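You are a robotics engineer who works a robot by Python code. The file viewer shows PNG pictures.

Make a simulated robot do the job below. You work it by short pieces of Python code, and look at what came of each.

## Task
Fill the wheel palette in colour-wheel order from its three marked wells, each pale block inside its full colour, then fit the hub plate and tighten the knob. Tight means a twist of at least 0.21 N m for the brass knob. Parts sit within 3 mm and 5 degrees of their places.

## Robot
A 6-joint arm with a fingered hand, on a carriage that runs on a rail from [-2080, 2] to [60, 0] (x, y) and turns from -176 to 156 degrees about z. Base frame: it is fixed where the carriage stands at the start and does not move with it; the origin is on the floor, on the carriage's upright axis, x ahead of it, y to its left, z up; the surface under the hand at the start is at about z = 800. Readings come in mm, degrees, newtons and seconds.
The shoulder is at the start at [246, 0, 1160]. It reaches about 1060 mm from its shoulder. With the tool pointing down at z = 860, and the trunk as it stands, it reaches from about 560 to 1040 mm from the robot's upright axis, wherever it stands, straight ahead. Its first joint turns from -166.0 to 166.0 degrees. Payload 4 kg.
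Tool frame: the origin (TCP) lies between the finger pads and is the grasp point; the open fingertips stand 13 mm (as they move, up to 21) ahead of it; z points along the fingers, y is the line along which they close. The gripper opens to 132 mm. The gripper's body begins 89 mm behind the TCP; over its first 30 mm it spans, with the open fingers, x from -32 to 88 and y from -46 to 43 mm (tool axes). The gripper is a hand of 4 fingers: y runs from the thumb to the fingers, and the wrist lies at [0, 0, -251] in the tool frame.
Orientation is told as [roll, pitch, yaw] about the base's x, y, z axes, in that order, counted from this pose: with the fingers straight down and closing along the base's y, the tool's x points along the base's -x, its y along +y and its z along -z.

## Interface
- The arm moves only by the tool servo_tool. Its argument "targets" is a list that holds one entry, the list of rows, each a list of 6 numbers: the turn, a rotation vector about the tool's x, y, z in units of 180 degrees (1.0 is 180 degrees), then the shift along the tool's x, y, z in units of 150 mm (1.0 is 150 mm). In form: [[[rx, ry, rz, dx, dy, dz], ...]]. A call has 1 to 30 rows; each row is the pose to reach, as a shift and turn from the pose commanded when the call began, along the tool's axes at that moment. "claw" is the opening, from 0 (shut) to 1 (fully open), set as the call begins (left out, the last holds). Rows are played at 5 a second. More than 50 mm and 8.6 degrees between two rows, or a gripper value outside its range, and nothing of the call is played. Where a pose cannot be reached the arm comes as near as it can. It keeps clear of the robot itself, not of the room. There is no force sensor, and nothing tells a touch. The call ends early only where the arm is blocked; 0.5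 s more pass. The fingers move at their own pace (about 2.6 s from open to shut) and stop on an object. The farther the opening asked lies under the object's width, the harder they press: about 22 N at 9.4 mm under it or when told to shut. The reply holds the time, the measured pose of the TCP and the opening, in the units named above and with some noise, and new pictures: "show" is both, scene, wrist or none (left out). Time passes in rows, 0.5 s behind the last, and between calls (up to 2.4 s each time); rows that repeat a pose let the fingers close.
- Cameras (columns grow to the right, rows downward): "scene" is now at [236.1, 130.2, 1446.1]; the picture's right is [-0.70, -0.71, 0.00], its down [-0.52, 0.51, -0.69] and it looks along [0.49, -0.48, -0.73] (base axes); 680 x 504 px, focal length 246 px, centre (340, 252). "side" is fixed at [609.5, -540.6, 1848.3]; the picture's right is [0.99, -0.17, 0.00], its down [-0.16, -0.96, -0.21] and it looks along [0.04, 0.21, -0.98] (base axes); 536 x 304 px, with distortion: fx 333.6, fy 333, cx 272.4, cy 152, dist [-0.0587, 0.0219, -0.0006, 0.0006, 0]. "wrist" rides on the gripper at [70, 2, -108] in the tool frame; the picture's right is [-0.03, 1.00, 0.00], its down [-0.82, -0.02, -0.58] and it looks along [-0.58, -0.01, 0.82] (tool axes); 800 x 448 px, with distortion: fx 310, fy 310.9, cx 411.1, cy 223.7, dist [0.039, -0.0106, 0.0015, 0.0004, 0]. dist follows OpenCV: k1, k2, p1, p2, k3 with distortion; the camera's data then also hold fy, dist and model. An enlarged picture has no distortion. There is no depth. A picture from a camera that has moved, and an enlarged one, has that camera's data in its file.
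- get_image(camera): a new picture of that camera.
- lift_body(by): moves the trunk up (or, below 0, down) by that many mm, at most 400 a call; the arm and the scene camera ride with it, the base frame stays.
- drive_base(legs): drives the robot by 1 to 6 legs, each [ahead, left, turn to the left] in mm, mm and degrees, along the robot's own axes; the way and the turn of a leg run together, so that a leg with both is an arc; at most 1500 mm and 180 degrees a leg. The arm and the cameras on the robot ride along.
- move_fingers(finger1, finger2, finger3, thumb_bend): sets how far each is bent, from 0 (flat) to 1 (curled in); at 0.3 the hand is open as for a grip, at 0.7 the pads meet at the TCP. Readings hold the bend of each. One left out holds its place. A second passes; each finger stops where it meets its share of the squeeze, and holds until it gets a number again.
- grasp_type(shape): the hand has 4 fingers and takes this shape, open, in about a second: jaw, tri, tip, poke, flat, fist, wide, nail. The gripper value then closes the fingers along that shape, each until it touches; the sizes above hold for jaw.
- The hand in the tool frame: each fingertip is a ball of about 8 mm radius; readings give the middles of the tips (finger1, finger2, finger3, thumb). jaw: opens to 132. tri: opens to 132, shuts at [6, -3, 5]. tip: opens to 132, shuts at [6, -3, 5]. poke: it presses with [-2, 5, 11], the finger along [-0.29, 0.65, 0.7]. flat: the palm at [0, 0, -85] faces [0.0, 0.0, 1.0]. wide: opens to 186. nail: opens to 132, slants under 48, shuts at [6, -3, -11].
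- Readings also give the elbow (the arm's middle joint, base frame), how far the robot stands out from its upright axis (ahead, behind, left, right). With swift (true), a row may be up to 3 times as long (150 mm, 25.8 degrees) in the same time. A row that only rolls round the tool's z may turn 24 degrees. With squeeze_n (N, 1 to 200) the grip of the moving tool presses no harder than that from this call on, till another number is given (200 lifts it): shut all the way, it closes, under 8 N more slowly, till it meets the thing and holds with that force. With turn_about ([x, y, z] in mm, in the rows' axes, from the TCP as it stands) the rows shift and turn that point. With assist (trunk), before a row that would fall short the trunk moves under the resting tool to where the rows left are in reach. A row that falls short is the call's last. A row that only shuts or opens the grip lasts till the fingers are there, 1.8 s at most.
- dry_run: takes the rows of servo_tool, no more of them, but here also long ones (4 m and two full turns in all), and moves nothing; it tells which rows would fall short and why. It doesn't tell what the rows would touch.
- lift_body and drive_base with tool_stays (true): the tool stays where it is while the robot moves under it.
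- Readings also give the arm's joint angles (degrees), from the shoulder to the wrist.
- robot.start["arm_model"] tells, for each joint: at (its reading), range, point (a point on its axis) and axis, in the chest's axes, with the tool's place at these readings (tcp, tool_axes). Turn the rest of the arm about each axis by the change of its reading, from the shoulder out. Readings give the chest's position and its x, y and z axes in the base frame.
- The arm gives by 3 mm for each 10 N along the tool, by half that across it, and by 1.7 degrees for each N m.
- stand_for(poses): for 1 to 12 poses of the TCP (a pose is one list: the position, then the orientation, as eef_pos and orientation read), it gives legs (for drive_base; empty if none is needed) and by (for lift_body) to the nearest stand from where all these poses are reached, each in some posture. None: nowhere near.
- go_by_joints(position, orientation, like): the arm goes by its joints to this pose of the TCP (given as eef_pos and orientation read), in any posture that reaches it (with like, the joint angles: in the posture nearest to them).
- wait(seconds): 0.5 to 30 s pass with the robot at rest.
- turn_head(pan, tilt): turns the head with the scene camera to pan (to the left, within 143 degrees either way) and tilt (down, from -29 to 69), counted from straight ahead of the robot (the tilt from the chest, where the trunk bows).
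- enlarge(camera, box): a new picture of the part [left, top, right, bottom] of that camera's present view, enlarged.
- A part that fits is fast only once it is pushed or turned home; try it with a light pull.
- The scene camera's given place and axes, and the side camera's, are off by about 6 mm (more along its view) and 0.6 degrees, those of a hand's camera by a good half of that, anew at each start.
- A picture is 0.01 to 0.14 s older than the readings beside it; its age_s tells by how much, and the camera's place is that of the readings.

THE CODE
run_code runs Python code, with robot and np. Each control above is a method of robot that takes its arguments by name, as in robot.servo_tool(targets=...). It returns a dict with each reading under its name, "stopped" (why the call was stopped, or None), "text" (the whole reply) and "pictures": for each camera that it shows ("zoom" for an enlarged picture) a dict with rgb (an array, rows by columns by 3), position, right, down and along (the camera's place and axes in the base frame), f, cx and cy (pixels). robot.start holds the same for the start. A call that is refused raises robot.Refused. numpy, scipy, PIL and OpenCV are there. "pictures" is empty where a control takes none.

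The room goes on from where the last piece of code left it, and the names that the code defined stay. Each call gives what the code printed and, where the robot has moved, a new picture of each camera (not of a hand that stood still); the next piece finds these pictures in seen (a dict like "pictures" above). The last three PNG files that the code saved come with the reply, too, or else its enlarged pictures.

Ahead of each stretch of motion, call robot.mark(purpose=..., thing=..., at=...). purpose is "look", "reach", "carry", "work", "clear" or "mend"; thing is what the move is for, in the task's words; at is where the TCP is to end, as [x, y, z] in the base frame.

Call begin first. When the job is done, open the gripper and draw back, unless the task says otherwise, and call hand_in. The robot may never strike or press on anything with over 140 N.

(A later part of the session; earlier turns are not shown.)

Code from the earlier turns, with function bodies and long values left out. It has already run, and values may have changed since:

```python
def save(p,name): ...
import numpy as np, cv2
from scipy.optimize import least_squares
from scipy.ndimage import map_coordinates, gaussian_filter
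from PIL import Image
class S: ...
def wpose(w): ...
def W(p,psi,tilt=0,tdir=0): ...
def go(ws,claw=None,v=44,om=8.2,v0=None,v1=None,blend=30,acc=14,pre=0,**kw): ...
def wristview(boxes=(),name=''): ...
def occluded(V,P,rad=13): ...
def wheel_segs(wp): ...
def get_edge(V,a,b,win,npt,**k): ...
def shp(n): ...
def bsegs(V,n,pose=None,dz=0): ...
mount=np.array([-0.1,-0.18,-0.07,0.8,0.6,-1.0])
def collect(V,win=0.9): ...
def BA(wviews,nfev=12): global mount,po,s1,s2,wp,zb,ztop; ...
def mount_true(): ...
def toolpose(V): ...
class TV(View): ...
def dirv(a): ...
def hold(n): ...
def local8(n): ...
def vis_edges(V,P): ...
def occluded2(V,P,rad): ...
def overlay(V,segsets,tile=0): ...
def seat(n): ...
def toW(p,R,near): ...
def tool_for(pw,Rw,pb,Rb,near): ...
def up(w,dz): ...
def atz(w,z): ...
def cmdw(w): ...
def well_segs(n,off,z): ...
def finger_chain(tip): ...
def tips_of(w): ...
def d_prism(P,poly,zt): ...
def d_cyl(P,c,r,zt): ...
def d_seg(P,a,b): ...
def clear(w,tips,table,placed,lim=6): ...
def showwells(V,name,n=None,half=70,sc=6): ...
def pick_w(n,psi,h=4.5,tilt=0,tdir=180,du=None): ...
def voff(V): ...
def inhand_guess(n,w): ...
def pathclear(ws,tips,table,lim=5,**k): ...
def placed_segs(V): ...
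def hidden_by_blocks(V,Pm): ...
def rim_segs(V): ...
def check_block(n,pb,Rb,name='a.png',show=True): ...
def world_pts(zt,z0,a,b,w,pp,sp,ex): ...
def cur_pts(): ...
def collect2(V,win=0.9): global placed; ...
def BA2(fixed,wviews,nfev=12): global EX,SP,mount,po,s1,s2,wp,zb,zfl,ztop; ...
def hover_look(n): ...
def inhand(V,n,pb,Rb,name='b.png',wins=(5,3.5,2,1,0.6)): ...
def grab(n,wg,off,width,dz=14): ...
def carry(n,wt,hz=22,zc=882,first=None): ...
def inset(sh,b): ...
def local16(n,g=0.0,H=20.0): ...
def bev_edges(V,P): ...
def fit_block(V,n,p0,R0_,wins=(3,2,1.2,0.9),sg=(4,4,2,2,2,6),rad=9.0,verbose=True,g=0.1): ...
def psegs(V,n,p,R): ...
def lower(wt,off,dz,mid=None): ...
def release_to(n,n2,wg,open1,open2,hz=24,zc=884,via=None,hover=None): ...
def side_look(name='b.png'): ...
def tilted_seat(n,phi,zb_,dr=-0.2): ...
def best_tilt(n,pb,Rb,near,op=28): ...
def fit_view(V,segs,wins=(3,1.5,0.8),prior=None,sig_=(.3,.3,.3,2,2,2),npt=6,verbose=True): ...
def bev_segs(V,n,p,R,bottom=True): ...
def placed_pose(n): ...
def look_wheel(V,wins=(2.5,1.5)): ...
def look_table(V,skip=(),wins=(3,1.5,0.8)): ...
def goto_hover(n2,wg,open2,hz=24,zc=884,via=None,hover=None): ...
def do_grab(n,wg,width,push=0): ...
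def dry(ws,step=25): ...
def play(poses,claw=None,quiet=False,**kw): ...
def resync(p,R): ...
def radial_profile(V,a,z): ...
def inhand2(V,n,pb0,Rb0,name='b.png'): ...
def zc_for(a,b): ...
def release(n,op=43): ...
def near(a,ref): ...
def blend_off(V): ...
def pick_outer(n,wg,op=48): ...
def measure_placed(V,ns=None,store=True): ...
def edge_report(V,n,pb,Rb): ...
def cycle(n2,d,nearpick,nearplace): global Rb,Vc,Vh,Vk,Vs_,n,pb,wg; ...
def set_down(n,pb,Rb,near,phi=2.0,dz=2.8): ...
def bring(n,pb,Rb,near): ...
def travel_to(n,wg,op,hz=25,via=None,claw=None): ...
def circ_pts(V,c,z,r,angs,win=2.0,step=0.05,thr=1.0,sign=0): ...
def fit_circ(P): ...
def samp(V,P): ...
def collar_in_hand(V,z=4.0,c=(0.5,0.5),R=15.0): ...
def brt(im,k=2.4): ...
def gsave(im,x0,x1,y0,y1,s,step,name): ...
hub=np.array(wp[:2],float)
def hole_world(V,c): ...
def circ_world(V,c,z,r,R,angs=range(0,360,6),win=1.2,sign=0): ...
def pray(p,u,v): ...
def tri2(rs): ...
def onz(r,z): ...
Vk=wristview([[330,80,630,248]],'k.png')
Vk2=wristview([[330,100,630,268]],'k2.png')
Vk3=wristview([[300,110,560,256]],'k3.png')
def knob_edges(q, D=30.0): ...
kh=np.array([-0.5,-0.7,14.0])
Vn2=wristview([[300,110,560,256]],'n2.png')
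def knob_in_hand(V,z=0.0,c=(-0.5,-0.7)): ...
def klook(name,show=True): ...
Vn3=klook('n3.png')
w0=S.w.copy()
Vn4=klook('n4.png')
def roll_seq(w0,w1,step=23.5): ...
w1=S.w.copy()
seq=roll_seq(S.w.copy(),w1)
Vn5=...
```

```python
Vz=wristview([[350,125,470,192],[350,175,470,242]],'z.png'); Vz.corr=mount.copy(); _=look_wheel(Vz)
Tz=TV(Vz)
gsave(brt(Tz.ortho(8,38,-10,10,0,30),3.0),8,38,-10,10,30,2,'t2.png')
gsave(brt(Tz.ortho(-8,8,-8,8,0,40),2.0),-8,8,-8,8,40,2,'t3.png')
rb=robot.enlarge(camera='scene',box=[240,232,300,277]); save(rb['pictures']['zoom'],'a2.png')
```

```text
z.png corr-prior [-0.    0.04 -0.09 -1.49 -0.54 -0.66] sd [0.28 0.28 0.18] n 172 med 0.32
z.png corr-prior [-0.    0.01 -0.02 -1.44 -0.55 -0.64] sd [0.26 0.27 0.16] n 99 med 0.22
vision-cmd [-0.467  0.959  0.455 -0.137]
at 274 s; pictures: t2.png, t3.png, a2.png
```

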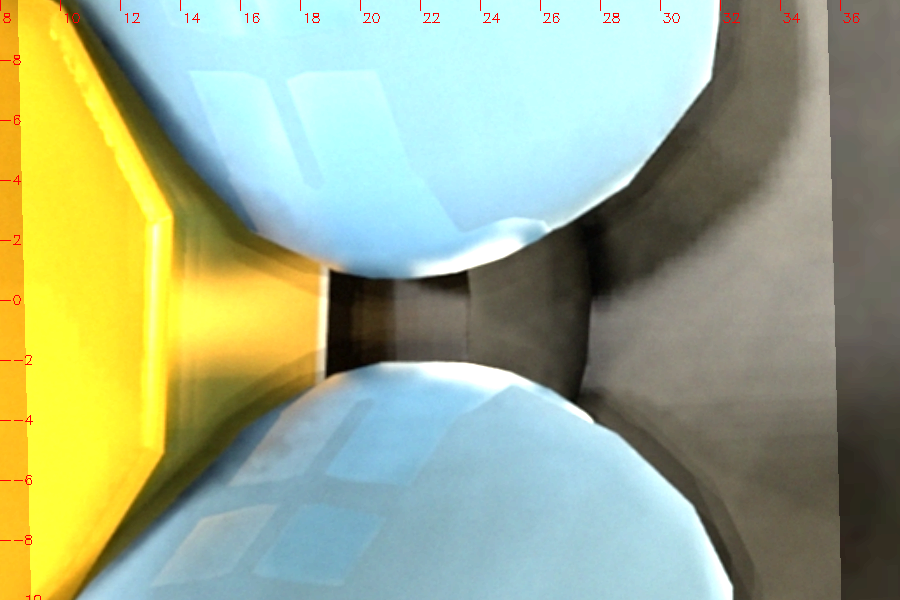

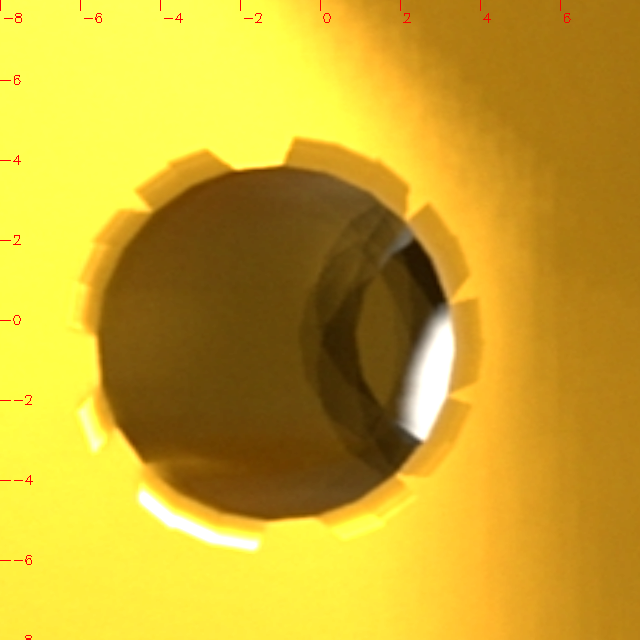

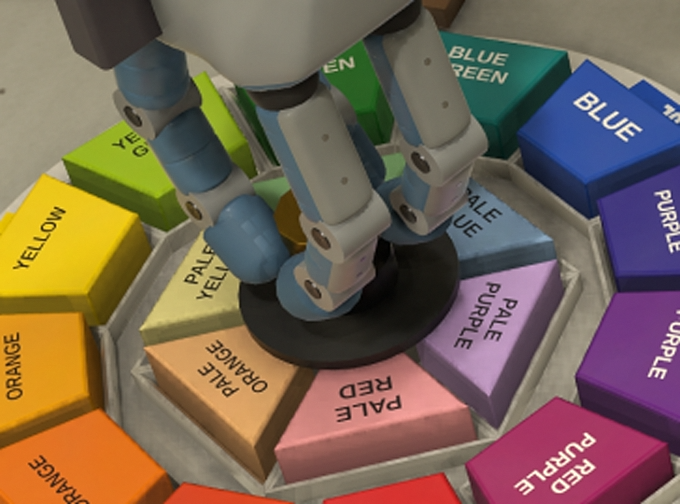

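```python
def fit_knob(V,q0,D=30.0,win=1.3,verbose=True):
    # fit 12-gon (outer top edge) in the tool frame: q = cx,cy,z,yaw ; silhouette/yellow boundary on the far half and sides, brightest step on the near half
    Tq=TV(V); cam=Tq.pose()[1]; q=np.array(q0,float)
    for it in range(3):
        pts=[]
        for k in range(12):
            am=np.radians(q[3]+30*k+15); nrm=np.array([np.cos(am),np.sin(am)]); tg=np.array([-nrm[1],nrm[0]])
            if nrm@(cam[:2]-q[:2])>D/2-3: continue   # side face visible: skip
            for s in np.linspace(-2.8,2.8,7):
                rr=np.arange(-win,win,0.04)
                base=q[:2]+nrm*(D/2*np.cos(np.radians(15)))+tg*s
                prof=0
                for ds in (-0.3,0,0.3):
                    P=np.c_[base[0]+tg[0]*ds+nrm[0]*rr,base[1]+tg[1]*ds+nrm[1]*rr,np.full(len(rr),q[2])]
                    prof=prof+samp(Tq,P)/3
                prof=gaussian_filter(prof,(2,0))
                yel=prof[:,0]-prof[:,2]
                if yel[:6].mean()<35 or yel[:6].mean()-yel[-6:].mean()<25: continue
                g=-np.gradient(yel); i=int(np.argmax(g[3:-3]))+3
                pts.append(np.r_[base+nrm*rr[i],q[2],k])
        pts=np.array(pts)
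        def f(x):
            k=(x[2]-cam[2])/(pts[:,2]-cam[2]); X=cam[:2]+(pts[:,:2]-cam[:2])*k[:,None]
            am=np.radians(x[3]+30*pts[:,3]+15)
            return (X[:,0]-x[0])*np.cos(am)+(X[:,1]-x[1])*np.sin(am)-D/2*np.cos(np.radians(15))
        s=least_squares(f,q,loss='cauchy',f_scale=0.08); q=s.x; win=0.7
    if verbose: print('knob',np.round(q,2),'med',round(float(np.median(abs(s.fun))),3),len(pts))
    return q
def knob_world(V,q):
    p,R=toolpose(V)[:2]
    X=p+R@q[:3]; d=R@np.array([np.cos(np.radians(q[3])),np.sin(np.radians(q[3])),0])
    return X, np.degrees(np.arctan2(d[1],d[0]))%30
for V,q0 in ((Vn2,(-.5,-.7,0.4,-6.5)),(Vn3,(-.5,-.7,0.4,-6.5)),(Vn4,(-.5,-.4,0.2,-6.5)),(Vn5,(-.2,-.5,-1.3,10))):
    q=fit_knob(V,q0); print('  ',knob_world(V,q))
w0=S.w.copy(); w1=w0.copy(); w1[3]=33; w1[0]=684.0; w1[1]=-512.6; w1[2]=866.3
seq=[w0,w0]+roll_seq(w0,w1)
play([wpose(w) for w in seq],claw=22/132); S.w=w1.copy()
Vn6=klook('n6.png')
```

```text
knob [ 0.16 -0.59 -0.95 -6.1 ] med 0.052 33
   (array([ 682.809, -511.969,  876.606]), np.float64(8.816226074162017))
knob [ 0.06 -0.55 -0.94 -6.13] med 0.056 37
   (array([ 683.558, -512.118,  871.521]), np.float64(8.87039523321505))
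knob [-0.04 -0.34 -0.84 -6.74] med 0.021 39
   (array([ 683.672, -511.549,  869.707]), np.float64(9.463241821347623))
knob [-0.04 -0.52 -1.73 12.7 ] med 0.02 47
   (array([ 683.788, -511.85 ,  868.491]), np.float64(22.153624379643162))
t 277.9 pos [685.2, -511.7, 866.9] ori [0.1, 0.0, 33.0] | meas-cmd [1.2 0.9 0.6] [0.08 0.05 0.  ] w 23.9 J [9.3, 47.1, 0.0, 101.6, 0.0, 31.4, -164.9]  
n6.png corr-prior [ 0.   -0.03  0.01  0.18 -0.24 -0.02] sd [0.24 0.23 0.16] n 260 med 0.19
n6.png corr-prior [-0.01 -0.03 -0.01  0.21 -0.28 -0.08] sd [0.22 0.21 0.13] n 178 med 0.17
vision-cmd [-0.502  0.937  0.655  0.001]
tool [ 683.498 -511.663  866.955] hole in hand (array([-1.221, -0.08 ,  4.399]), np.float64(0.004985121162423667), 27) w 23.9 [[17.8, 18.6, 5.0], [-18.2, 19.4, 5.5], [-18.2, -18.8, 5.1], [20.1, -18.7, 4.7]]
at 278 s; pictures: scene, wrist, side, t3.png
```

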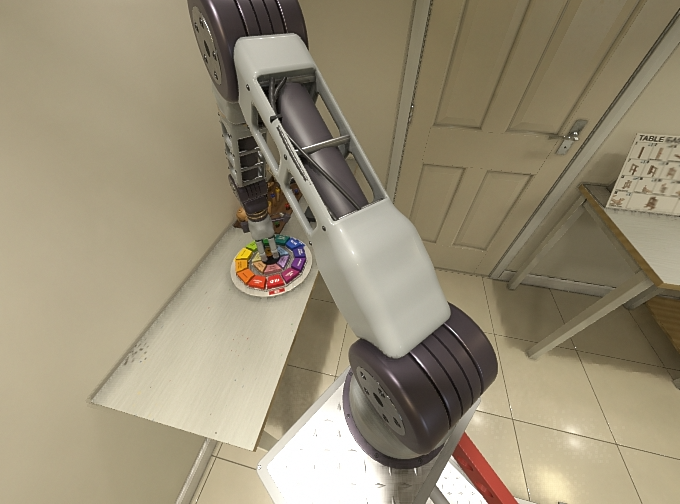

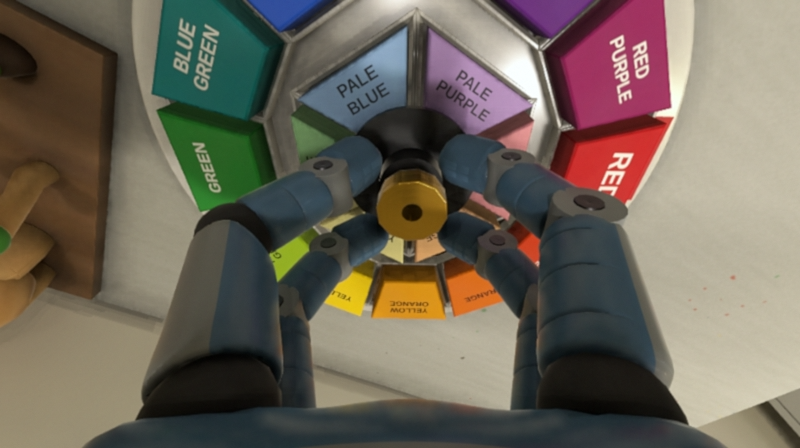

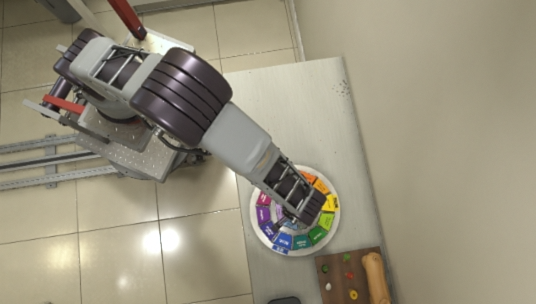

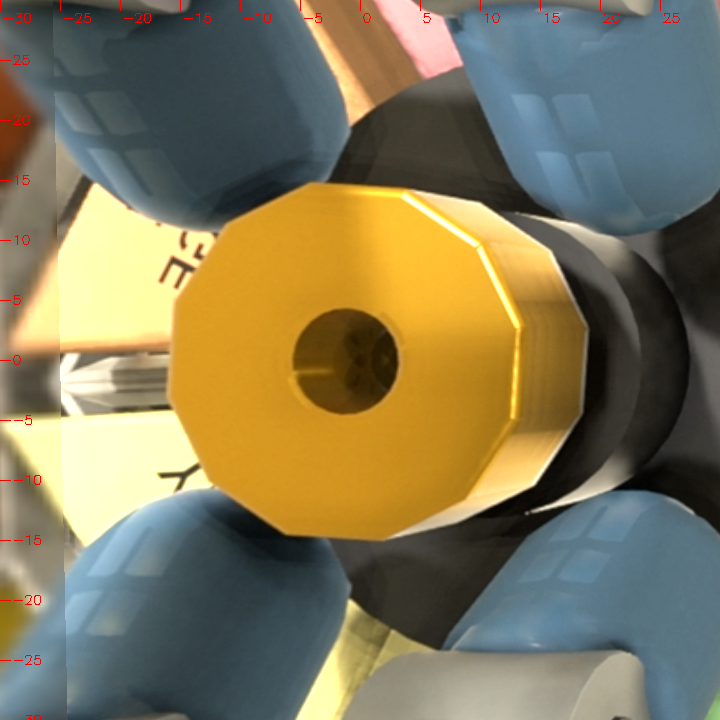

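```python
def kmeas(name,z0=-1.0,show=False):
    V=wristview([[300,110,560,256]],name); V.corr=mount.copy(); _=look_wheel(V)
    best=None
    for yaw in (-10,0,10):
        try:
            Tq=TV(V)
            h,_,_=knob_in_hand(V,z0,(0,0))
            q=fit_knob(V,(h[0],h[1],z0,yaw),verbose=False)
            q=fit_knob(V,q,verbose=False)
            # score: hole centre should agree
            h2,_,_=knob_in_hand(V,q[2],q[:2]); sc=np.hypot(*(h2[:2]-q[:2]))
            if best is None or sc<best[0]: best=(sc,q)
        except Exception as ex: pass
    q=fit_knob(V,best[1]); X,yw=knob_world(V,q)
    print('  knob top',np.round(X,2),'yaw',round(yw,1),'tool',np.round(toolpose(V)[0],2),'dpsi',round(V.off[3],3),'w',S.r['width'],S.r['fingertips'])
    if show: gsave(brt(TV(V).ortho(-30,30,-30,30,q[2],12),1.6),-30,30,-30,30,12,5,'t3.png')
    return V,q,X,yw
q=fit_knob(Vn6,(-.2,-.1,-1.5,10)); print(knob_world(Vn6,q))
def stroke(dz,psi1=-295,claw=3.5,sq=16,hold=2,step=23.5):
    w0=S.w.copy(); w1=w0.copy(); w1[3]=psi1; w1[2]+=dz
    seq=[w0]*hold+roll_seq(w0,w1,step)
    play([wpose(w) for w in seq],claw=claw/132,squeeze_n=sq); S.w=w1.copy()
def back(dz=0,psi1=33,op=22):
    w0=S.w.copy(); w1=w0.copy(); w1[3]=psi1; w1[2]+=dz
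    seq=[w0,w0]+roll_seq(w0,w1)
    play([wpose(w) for w in seq],claw=op/132); S.w=w1.copy()
S_x=S.w.copy()
stroke(-1.2)
Vs2,q,X,yw=kmeas('s2.png',-1.5,True)
```

```text
knob [ 0.05 -0.06 -1.8  11.05] med 0.05 45
(array([ 683.492, -511.744,  868.75 ]), np.float64(21.953223680859082))
t 282.4 pos [684.6, -510.7, 865.5] ori [0.1, 0.0, 64.6] | meas-cmd [0.6 1.9 0.4] [ 0.04  0.09 -0.4 ] w 3.7 J [9.3, 47.2, 0.0, 101.7, 0.0, 31.3, 163.5]  
s2.png corr-prior [ 0.03  0.07 -0.15 -1.1  -0.54 -0.72] sd [0.27 0.27 0.18] n 197 med 0.36
s2.png corr-prior [-0.01  0.04 -0.04 -1.11 -1.05 -0.78] sd [0.26 0.25 0.15] n 119 med 0.25
vision-cmd [-0.382  0.943  0.798 -0.281]
knob [ 0.17 -0.32 -1.89 -1.5 ] med 0.019 42
  knob top [ 683.84 -511.95  867.78] yaw 6.2 tool [ 683.62 -511.66  865.9 ] dpsi -0.281 w 3.7 [[17.5, 9.8, 5.1], [-18.1, 9.2, 5.0], [-18.6, -7.7, 5.0], [18.5, -9.2, 5.5]]
at 282 s; pictures: scene, wrist, side, t3.png
```

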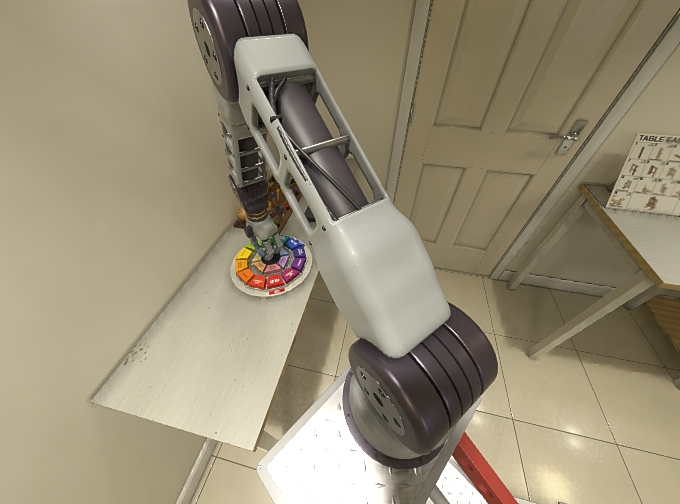

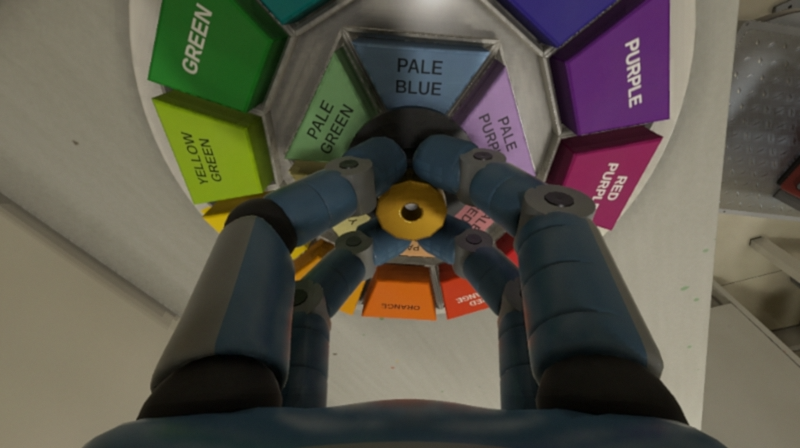

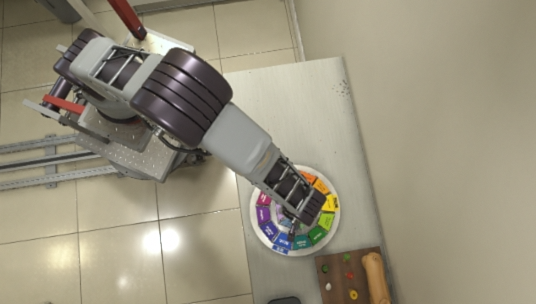

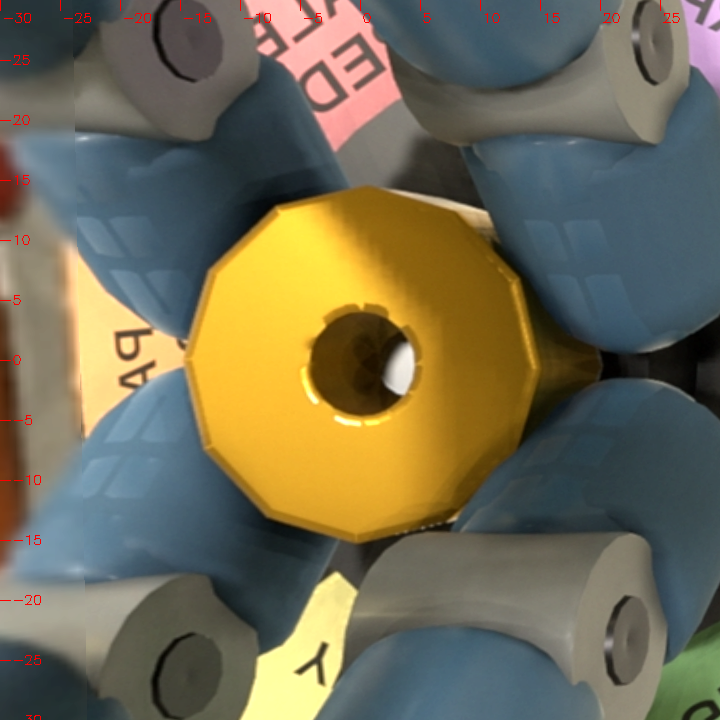

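```python
log=[]
for i in range(3):
    back()
    Vb,qb,Xb,yb=kmeas('b.png',-1.5)
    stroke(-1.1)
    Vs,qs,Xs,ys=kmeas('s.png',-1.5,True)
    log.append((Vb,Vs))
    print('--- drop',round(Xb[2]-Xs[2],2),'slip',round((qs[3]-qb[3]+25)%30-25,1))
```

```text
t 286.6 pos [684.4, -510.7, 865.0] ori [0.2, -0.1, 32.9] | meas-cmd [ 0.4  1.9 -0.1] [ 0.22  0.02 -0.1 ] w 22.4 J [9.3, 47.2, 0.0, 101.7, 0.1, 31.3, -164.9]  
b.png corr-prior [ 0.01 -0.1   0.17 -0.41 -0.59 -0.32] sd [0.25 0.24 0.16] n 248 med 0.32
b.png corr-prior [-0.   -0.08  0.08 -0.34 -0.65 -0.35] sd [0.24 0.24 0.13] n 138 med 0.23
vision-cmd [-0.696  1.147  0.341 -0.096]
knob [-0.05 -0.25 -2.22 -4.3 ] med 0.058 40
  knob top [ 683.49 -511.64  867.66] yaw 7.2 tool [ 683.3  -511.45  865.44] dpsi -0.096 w 22.4 [[17.5, 19.2, 5.9], [-17.5, 18.6, 4.5], [-18.7, -19.1, 5.5], [17.6, -18.8, 4.8]]
t 291.1 pos [684.7, -511.6, 864.3] ori [0.2, 0.1, 64.5] | meas-cmd [0.7 1.  0.3] [-0.01  0.22 -0.5 ] w 3.1 J [9.2, 47.4, 0.0, 101.7, -0.2, 31.1, 163.8]  
s.png corr-prior [ 0.01  0.06 -0.13 -0.42 -0.25  1.16] sd [0.26 0.26 0.17] n 204 med 0.27
s.png corr-prior [-0.01  0.05 -0.04 -0.5  -0.34  1.15] sd [0.24 0.24 0.14] n 139 med 0.24
vision-cmd [-0.185  0.867  0.434 -0.368]
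knob [  0.12  -0.09  -2.11 -18.17] med 0.021 48
  knob top [ 683.85 -511.88  866.54] yaw 22.8 tool [ 683.81 -511.73  864.43] dpsi -0.368 w 3.1 [[17.7, 7.9, 5.1], [-18.9, 8.2, 5.1], [-18.2, -6.9, 4.1], [18.8, -8.1, 4.9]]
--- drop 1.11 slip -13.9
t 295.4 pos [686.2, -511.7, 864.8] ori [0.1, -0.1, 32.9] | meas-cmd [2.2 0.9 0.8] [ 0.14 -0.03 -0.1 ] w 23.0 J [9.3, 47.4, 0.0, 101.5, 0.1, 31.2, -164.9]  
b.png corr-prior [-0.03 -0.07  0.11  0.46  0.07 -1.07] sd [0.25 0.23 0.17] n 256 med 0.22
b.png corr-prior [-0.05 -0.09  0.1   0.57 -0.04 -1.16] sd [0.22 0.21 0.13] n 176 med 0.19
vision-cmd [ 0.021  0.022  0.352 -0.24 ]
knob [ 0.06  0.98 -2.27 10.04] med 0.071 45
  knob top [ 683.45 -511.79  866.63] yaw 22.7 tool [ 684.02 -512.58  864.35] dpsi -0.24 w 23.0 [[17.8, 19.4, 4.3], [-18.0, 18.3, 4.9], [-18.4, -20.4, 4.9], [18.0, -19.1, 5.1]]
t 299.9 pos [684.6, -510.9, 863.8] ori [0.1, 0.0, 64.8] | meas-cmd [0.6 1.7 0.9] [ 0.04  0.09 -0.2 ] w 3.4 J [9.2, 47.5, 0.0, 101.5, -0.1, 31.1, 163.4]  
s.png corr-prior [ 0.02  0.06 -0.11 -0.99 -0.93 -1.13] sd [0.25 0.24 0.17] n 221 med 0.26
s.png corr-prior [ 0.01  0.08 -0.12 -1.07 -0.95 -1.16] sd [0.23 0.22 0.14] n 160 med 0.23
vision-cmd [0.188 0.432 0.547 0.057]
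knob [-0.08  0.65 -1.94 -5.29] med 0.021 49
  knob top [ 683.64 -511.83  865.39] yaw 10.4 tool [ 684.19 -512.17  863.45] dpsi 0.057 w 3.4 [[18.1, 9.5, 5.9], [-18.8, 10.1, 5.3], [-17.8, -9.0, 5.2], [18.4, -9.4, 5.3]]
--- drop 1.24 slip -15.3
t 304.3 pos [685.7, -512.4, 862.1] ori [-0.1, 0.1, 32.8] | meas-cmd [ 1.7  0.2 -0.8] [-0.14  0.03 -0.2 ] w 22.2 J [9.2, 47.5, 0.0, 101.7, -0.2, 30.6, -164.6]  
b.png corr-prior [-0.   -0.06 -0.05 -0.5  -0.25  0.26] sd [0.25 0.23 0.17] n 245 med 0.24
b.png corr-prior [-0.   -0.06 -0.08 -0.47 -0.26  0.21] sd [0.23 0.21 0.14] n 178 med 0.23
vision-cmd [ 0.304  0.302 -0.097 -0.07 ]
knob [ 0.54  0.76 -2.83 22.43] med 0.058 41
  knob top [ 683.44 -511.94  865.63] yaw 10.5 tool [ 684.3 -512.3  862.8] dpsi -0.07 w 22.2 [[17.9, 19.1, 4.6], [-18.0, 19.1, 5.9], [-18.8, -18.9, 4.8], [18.1, -19.9, 5.1]]
t 308.6 pos [683.7, -511.0, 859.5] ori [0.0, 0.4, 65.4] | meas-cmd [-0.3  1.6 -2.3] [-0.36  0.17  0.4 ] w 1.7 J [9.1, 47.6, 0.0, 102.0, -0.8, 30.3, 163.5]  
s.png corr-prior [-0.04  0.08 -0.13  0.34  0.13  0.71] sd [0.25 0.24 0.17] n 230 med 0.33
s.png corr-prior [-0.06  0.08 -0.08  0.12  0.07  0.58] sd [0.23 0.23 0.15] n 164 med 0.29
vision-cmd [-1.117  1.394 -1.196  0.62 ]
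knob [ 0.15 -1.12 -4.23  0.92] med 0.02 24
  knob top [ 683.86 -511.78  864.83] yaw 4.7 tool [ 682.88 -511.21  860.6 ] dpsi 0.62 w 1.7 [[17.6, 3.3, 3.0], [-17.6, 12.9, 5.4], [-18.9, 0.9, 0.9], [19.2, -10.8, 5.3]]
--- drop 0.8 slip -21.5
at 309 s; pictures: scene, wrist, side, t3.png
```

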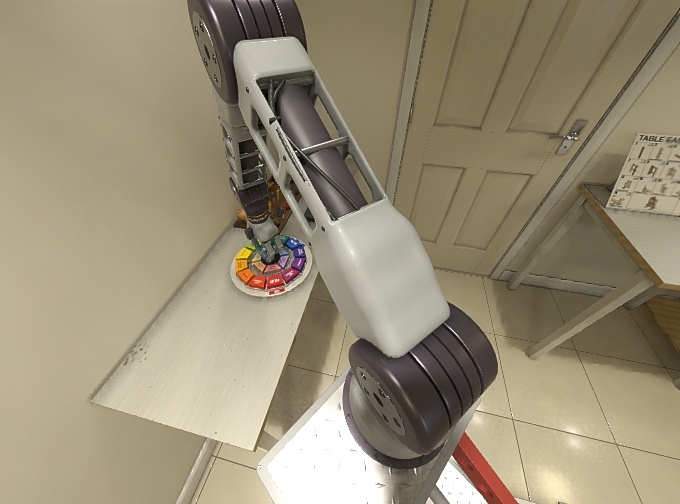

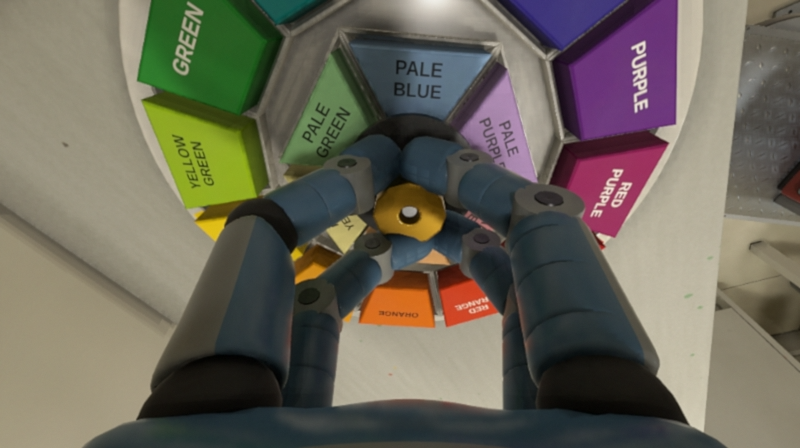

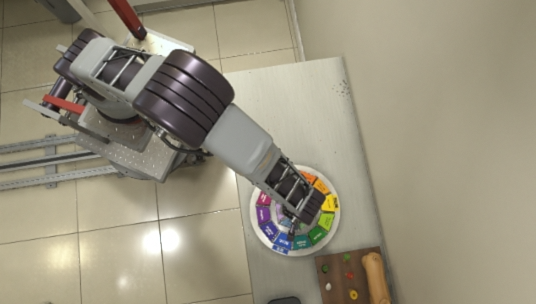

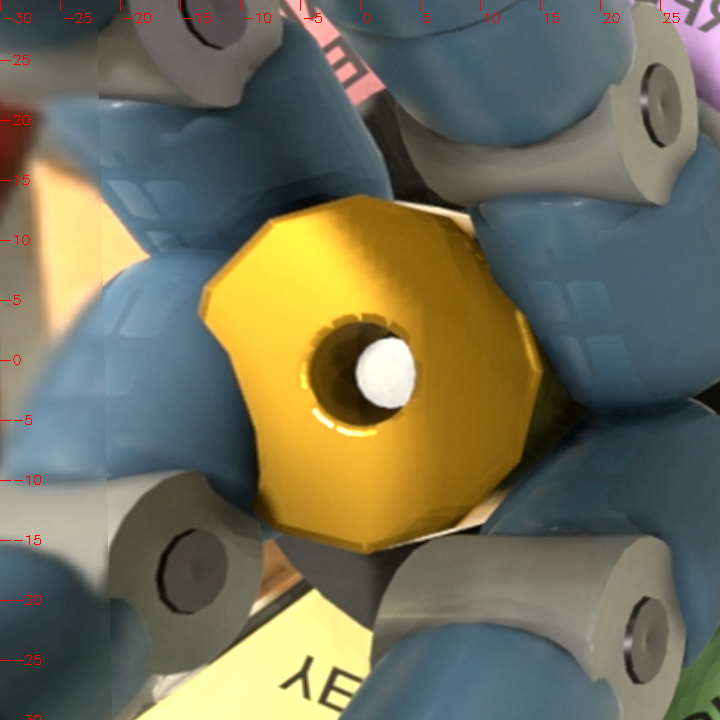

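```python
for nm,V,q0 in (('Vk3',Vk3,(-.5,4.0,2.6,9)),('Vk2',Vk2,(-.4,34.7,7.6,8))):
    q=fit_knob(V,q0); q=fit_knob(V,q); print(nm,knob_world(V,q),toolpose(V)[0])
# knob at hover
p,R=toolpose(Vk)[:2]; c=R.T@(np.array([896.2,-621.6,813.3])-p); print(c)
q=fit_knob(Vk,(c[0],c[1],c[2],10)); q=fit_knob(Vk,q); print('Vk',knob_world(Vk,q))
# collar in the last open-finger picture
Vb=log[-1][0]; Tb=TV(Vb)
gsave(brt(Tb.ortho(-20,35,-22,22,15,18),2.6),-20,35,-22,22,18,5,'t2.png')
print(toolpose(Vb)[0])
Vz=wristview([[330,125,490,215]],'z.png'); Vz.corr=mount.copy(); _=look_wheel(Vz)
print(S.r['joint angles'],S.r['orientation'])
r=robot.get_image(camera='side'); print(r['orientation'],r['joint angles'],r['fingertips'])
rb=robot.enlarge(camera='scene',box=[240,232,300,277]); save(rb['pictures']['zoom'],'a2.png')
```

```text
knob [0.23 3.97 1.89 9.35] med 0.022 49
knob [0.23 3.97 1.89 9.32] med 0.02 49
Vk3 (array([ 864.363, -620.581,  814.018]), np.float64(20.68177400199997)) [ 860.394 -620.798  815.912]
knob [ 0.11 34.39  7.2  11.03] med 0.02 42
knob [ 0.18 34.36  7.11 11.06] med 0.028 42
Vk2 (array([ 895.196, -620.057,  814.08 ]), np.float64(19.191189921250512)) [ 860.846 -620.361  821.253]
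[ 1.065 34.505 34.198]
knob [ 1.44 34.3  33.63 11.04] med 0.015 49
knob [ 1.48 34.27 33.55 10.99] med 0.019 49
Vk (array([ 895.969, -621.182,  813.948]), np.float64(19.116767977532845))
[ 684.304 -512.298  862.803]
z.png corr-prior [-0.04  0.07 -0.12  0.33  0.23  0.73] sd [0.25 0.24 0.17] n 228 med 0.31
z.png corr-prior [-0.04  0.06 -0.06  0.31  0.23  0.73] sd [0.23 0.23 0.14] n 161 med 0.25
vision-cmd [-1.155  1.632 -1.236  0.591]
[9.1, 47.6, 0.0, 102.0, -0.8, 30.3, 163.5] [0.0, 0.4, 65.4]
Traceback (most recent call last):
  File "code113", line 13, in <module>
    r=robot.get_image(camera='side'); print(r['orientation'],r['joint angles'],r['fingertips'])
                                            ~^^^^^^^^^^^^^^^
KeyError: 'orientation'
at 309 s; pictures: t2.png
```

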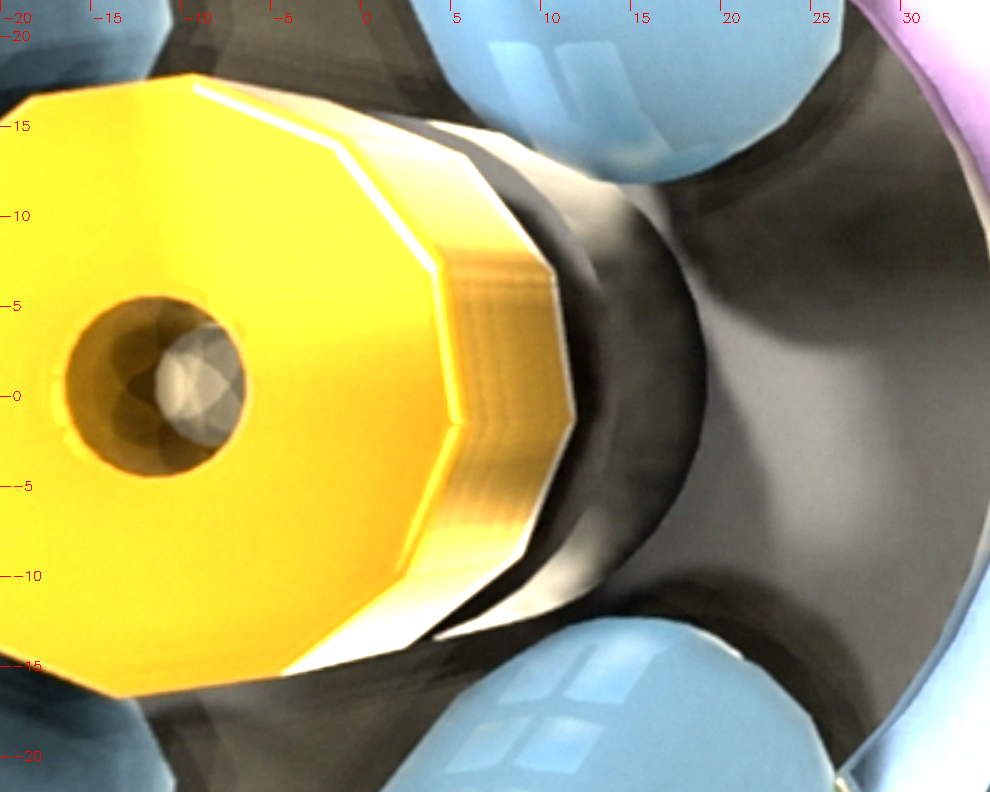

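```python
w0=S.w.copy(); w1=w0.copy(); w1[3]=-235; w1[2]=864.6; w1[0]=683.9; w1[1]=-512.4
seq=[w0,w0,w0,atz(w0,864.0)]+roll_seq(atz(w0,864.0),w1,20)
play([wpose(w) for w in seq],claw=24/132); S.w=w1.copy()
Vf1,qf1,Xf1,yf1=kmeas('f1.png',0.0,True)
Tb=TV(Vf1)
gsave(brt(Tb.ortho(-20,35,-22,22,15,18),2.6),-20,35,-22,22,18,5,'t2.png')
```

```text
t 311.1 pos [685.5, -511.7, 864.5] ori [0.1, 0.2, 124.8] | meas-cmd [ 1.6  0.7 -0.1] [-0.22 -0.03 -0.2 ] w 25.0 J [9.2, 47.2, 0.0, 101.9, -0.3, 30.7, 103.5]  
f1.png corr-prior [-0.01  0.03  0.03  0.42 -0.51 -0.73] sd [0.26 0.23 0.15] n 254 med 0.22
f1.png corr-prior [-0.02  0.05  0.03  0.32 -0.57 -0.77] sd [0.23 0.2  0.12] n 192 med 0.19
vision-cmd [ 0.056  0.556  0.52  -0.037]
knob [-1.56 -0.79  2.94 -1.35] med 0.053 42
  knob top [ 683.71 -510.13  862.17] yaw 6.3 tool [ 683.96 -511.84  865.12] dpsi -0.037 w 25.0 [[17.7, 20.2, 5.2], [-17.9, 19.7, 5.7], [-18.1, -19.9, 5.2], [18.6, -19.9, 4.5]]
at 311 s; pictures: scene, wrist, side, t3.png, t2.png
```

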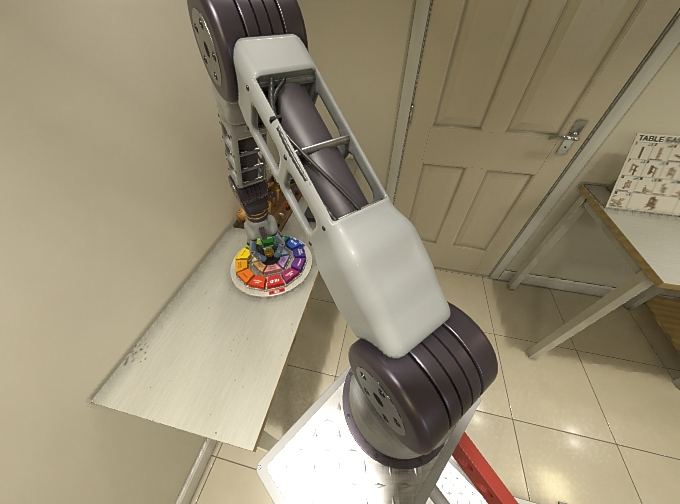

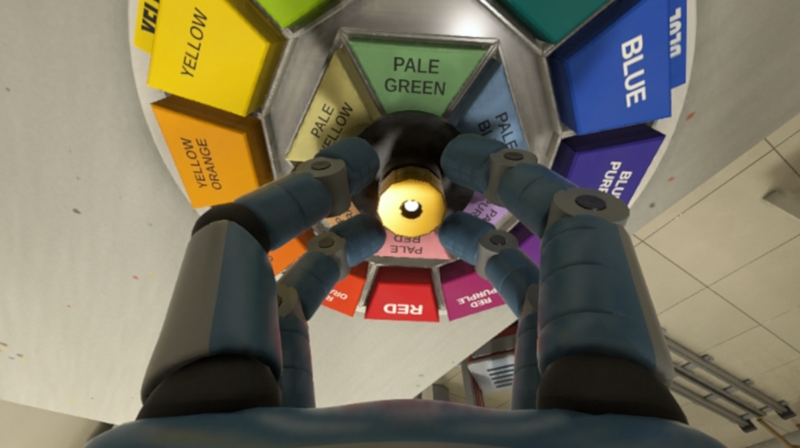

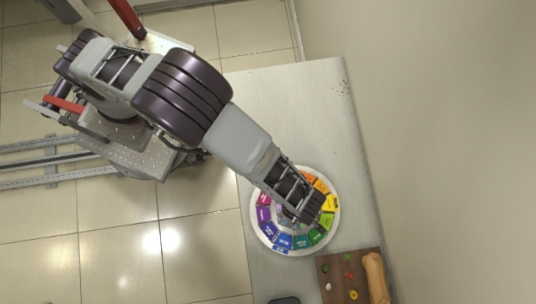

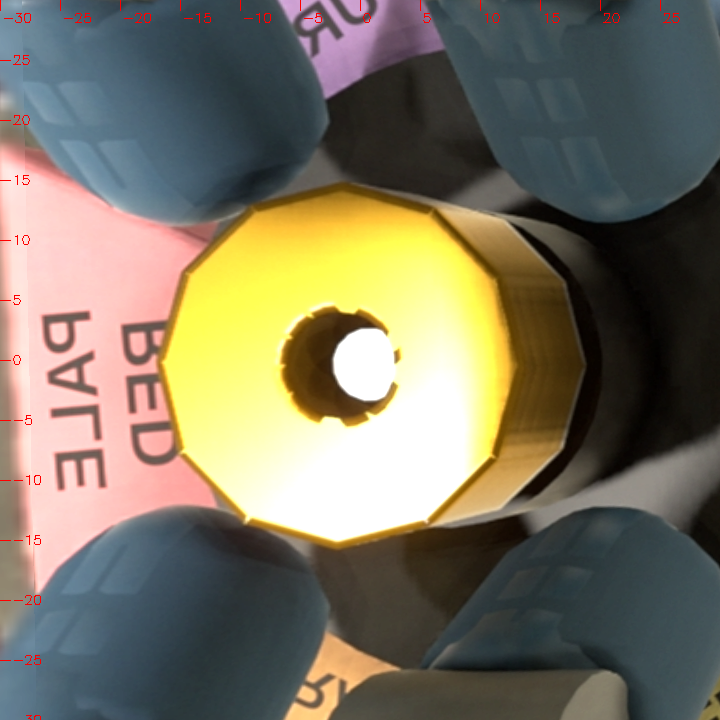

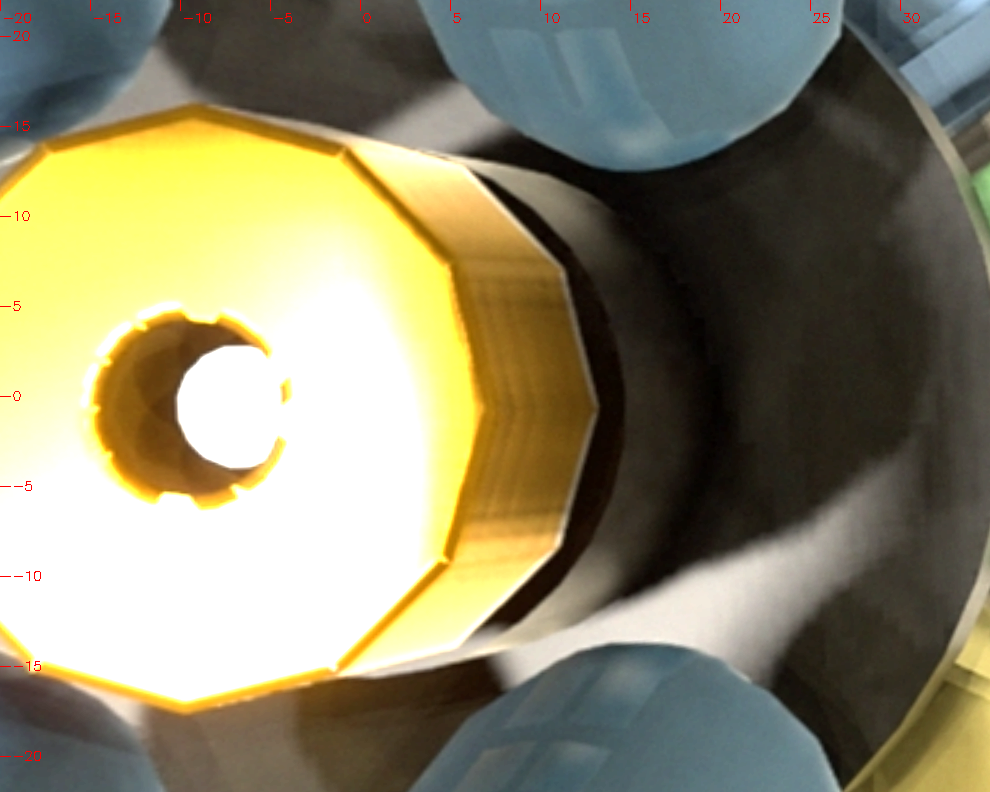

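```python
w0=S.w.copy(); w1=w0.copy(); w1[3]=-275
seq=[w0]*4+roll_seq(w0,w1,8.0)
play([wpose(w) for w in seq],claw=0.0,squeeze_n=200); S.w=w1.copy()
print(S.r['orientation'],S.r['joint angles'])
Vf2,qf2,Xf2,yf2=kmeas('f2.png',-0.5,True)
```

```text
t 314.5 pos [684.0, -511.2, 865.3] ori [0.1, 0.2, 85.1] | meas-cmd [0.1 1.2 0.7] [-0.19  0.12  0.1 ] w 0.0 J [9.2, 47.2, 0.0, 102.2, -0.3, 30.6, 143.3]  
[0.1, 0.2, 85.1] [9.2, 47.2, 0.0, 102.2, -0.3, 30.6, 143.3]
f2.png corr-prior [-0.03  0.06 -0.13 -0.47  0.36  0.01] sd [0.25 0.24 0.17] n 236 med 0.24
f2.png corr-prior [-0.01  0.05 -0.1  -0.43  0.53  0.05] sd [0.23 0.22 0.13] n 167 med 0.22
vision-cmd [-2.027  1.661 -0.134  0.272]
knob [ 0.18 -2.07  0.3  19.96] med 0.019 23
  knob top [ 683.92 -511.09  864.17] yaw 5.3 tool [ 681.87 -510.74  864.47] dpsi 0.272 w 0.0 [[18.6, 5.2, 4.5], [-17.8, 10.2, 5.7], [-17.5, 1.5, 3.2], [19.9, -3.9, 3.9]]
at 315 s; pictures: scene, wrist, side, t3.png
```

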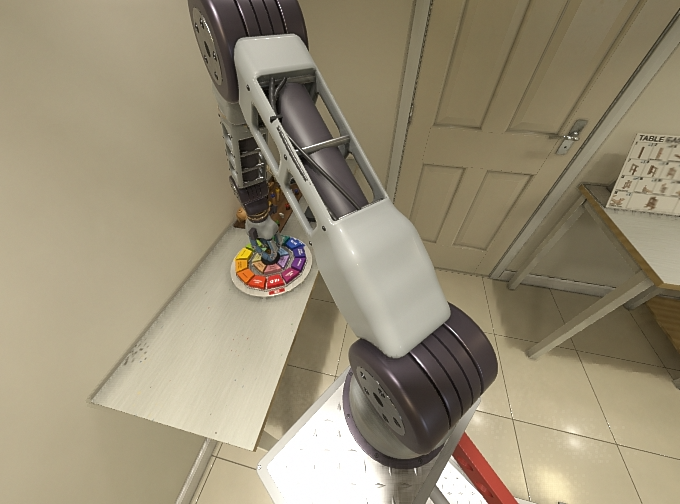

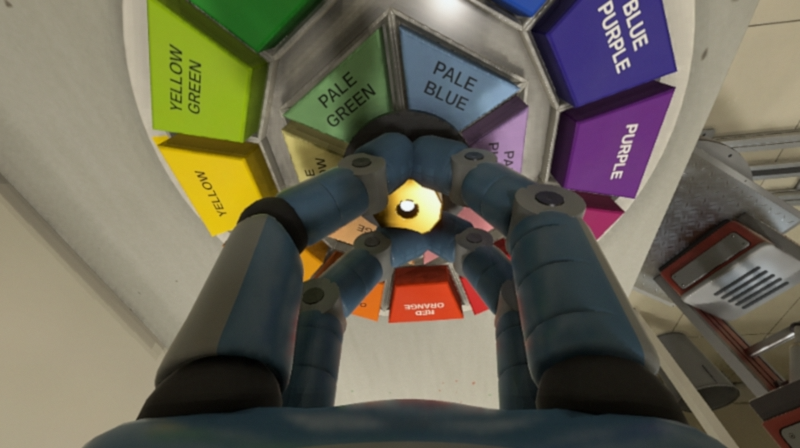

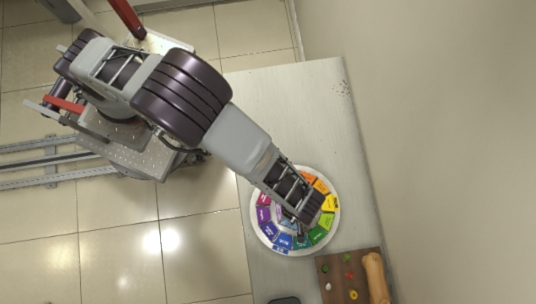

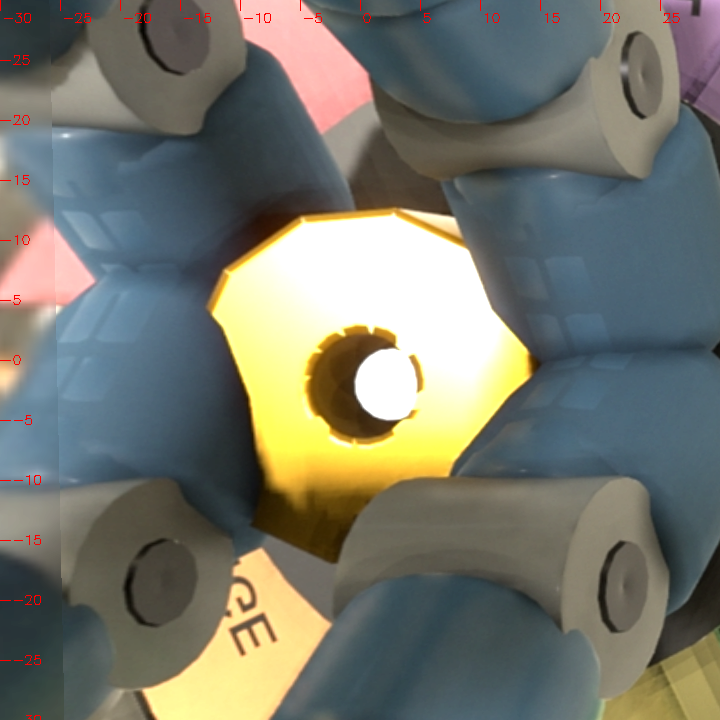

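```python
Vz2=wristview([[345,170,475,243]],'z.png'); Vz2.corr=mount.copy(); _=look_wheel(Vz2)
def holeimg(V,q,k=1.0):
    X,_=knob_world(V,q)
    return brt(V.ortho(X[0]-7,X[0]+7,X[1]-7,X[1]+7,X[2],30),k)
ims=[holeimg(Vz,qs,1.5),holeimg(Vf1,np.array([-1.7,-0.5,2.94,0])),holeimg(Vz2,qf2)]
Image.fromarray(np.hstack(ims)).save('t.png')
```

```text
z.png corr-prior [-0.02  0.05 -0.12 -0.42  0.44  0.04] sd [0.25 0.24 0.17] n 235 med 0.25
z.png corr-prior [ 0.    0.04 -0.09 -0.39  0.61  0.08] sd [0.23 0.22 0.13] n 164 med 0.23
vision-cmd [-2.039  1.724 -0.123  0.26 ]
Traceback (most recent call last):
  File "code116", line 7, in <module>
    Image.fromarray(np.hstack(ims)).save('t.png')
                    ~~~~~~~~~^^^^^
ValueError: all the input array dimensions except for the concatenation axis must match exactly, but along dimension 0, the array at index 0 has size 420 and the array at index 1 has size 419
at 315 s; pictures: 1388_zoom.png
```

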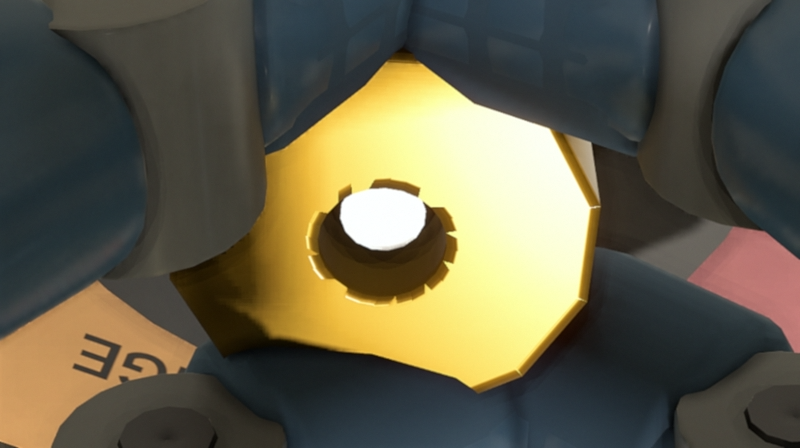

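```python
ims=[holeimg(Vs,qs,1.6),holeimg(Vf1,np.array([-1.7,-0.5,2.94,0])),holeimg(Vz2,qf2)]
Image.fromarray(np.hstack([i[:418,:418] for i in ims])).save('t.png')
ims2=[]
for Vq in (log[0][1],log[1][1],log[2][1]):
    h,_,_=knob_in_hand(Vq,-2,(0,0)); ims2.append(holeimg(Vq,np.array([h[0],h[1],-2,0]),1.6))
Image.fromarray(np.hstack([i[:418,:418] for i in ims2])).save('t2.png')
```

```text
at 315 s; pictures: t.png, t2.png
```

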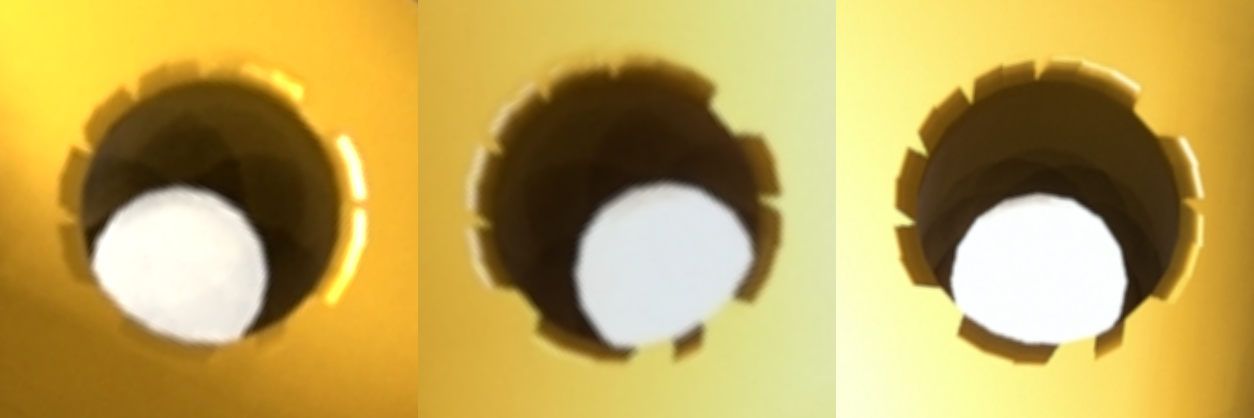

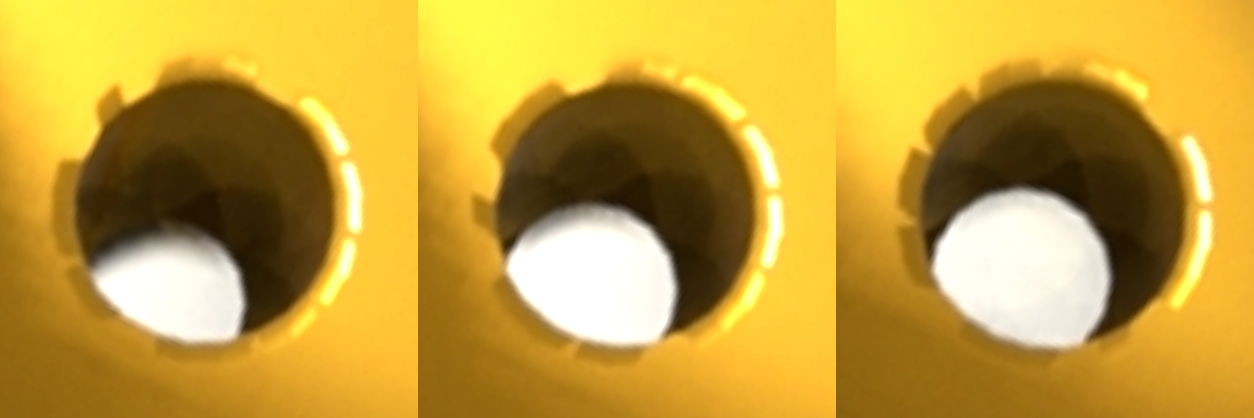

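```python
wend=W([690,-310,960],-245)
robot.mark(purpose='clear',thing='brass knob',at=wend[:3].tolist())
w0=S.w.copy()
ws=[atz(w0,925),wend]
d=dry(ws)
go(ws,claw=0.6,v=36,v0=6,v1=10,pre=3)
print(S.r['width'],S.r['eef_pos'])
ra=robot.enlarge(camera='side',box=[215,160,385,262]); save(ra['pictures']['zoom'],'a1.png')
rb=robot.enlarge(camera='scene',box=[215,220,335,309]); save(rb['pictures']['zoom'],'a2.png')
```

```text
every row is in reach
fingertips at the last pose, as now bent (base frame): [[694.0, -327.0, 956.0], [675.0, -296.0, 954.0], [683.0, -293.0, 957.0], [703.0, -325.0, 956.0]]
t 318.2 pos [690.7, -308.5, 959.1] ori [0.1, -0.1, 114.9] | meas-cmd [ 0.7  1.5 -0.9] [ 0.05  0.13 -0.1 ] w 80.4 J [-10.4, 28.4, 0.0, 120.9, -0.3, 31.0, 133.1]  
80.4 [690.7, -308.5, 959.1]
at 318 s; pictures: scene, wrist, side, a1.png, a2.png
```

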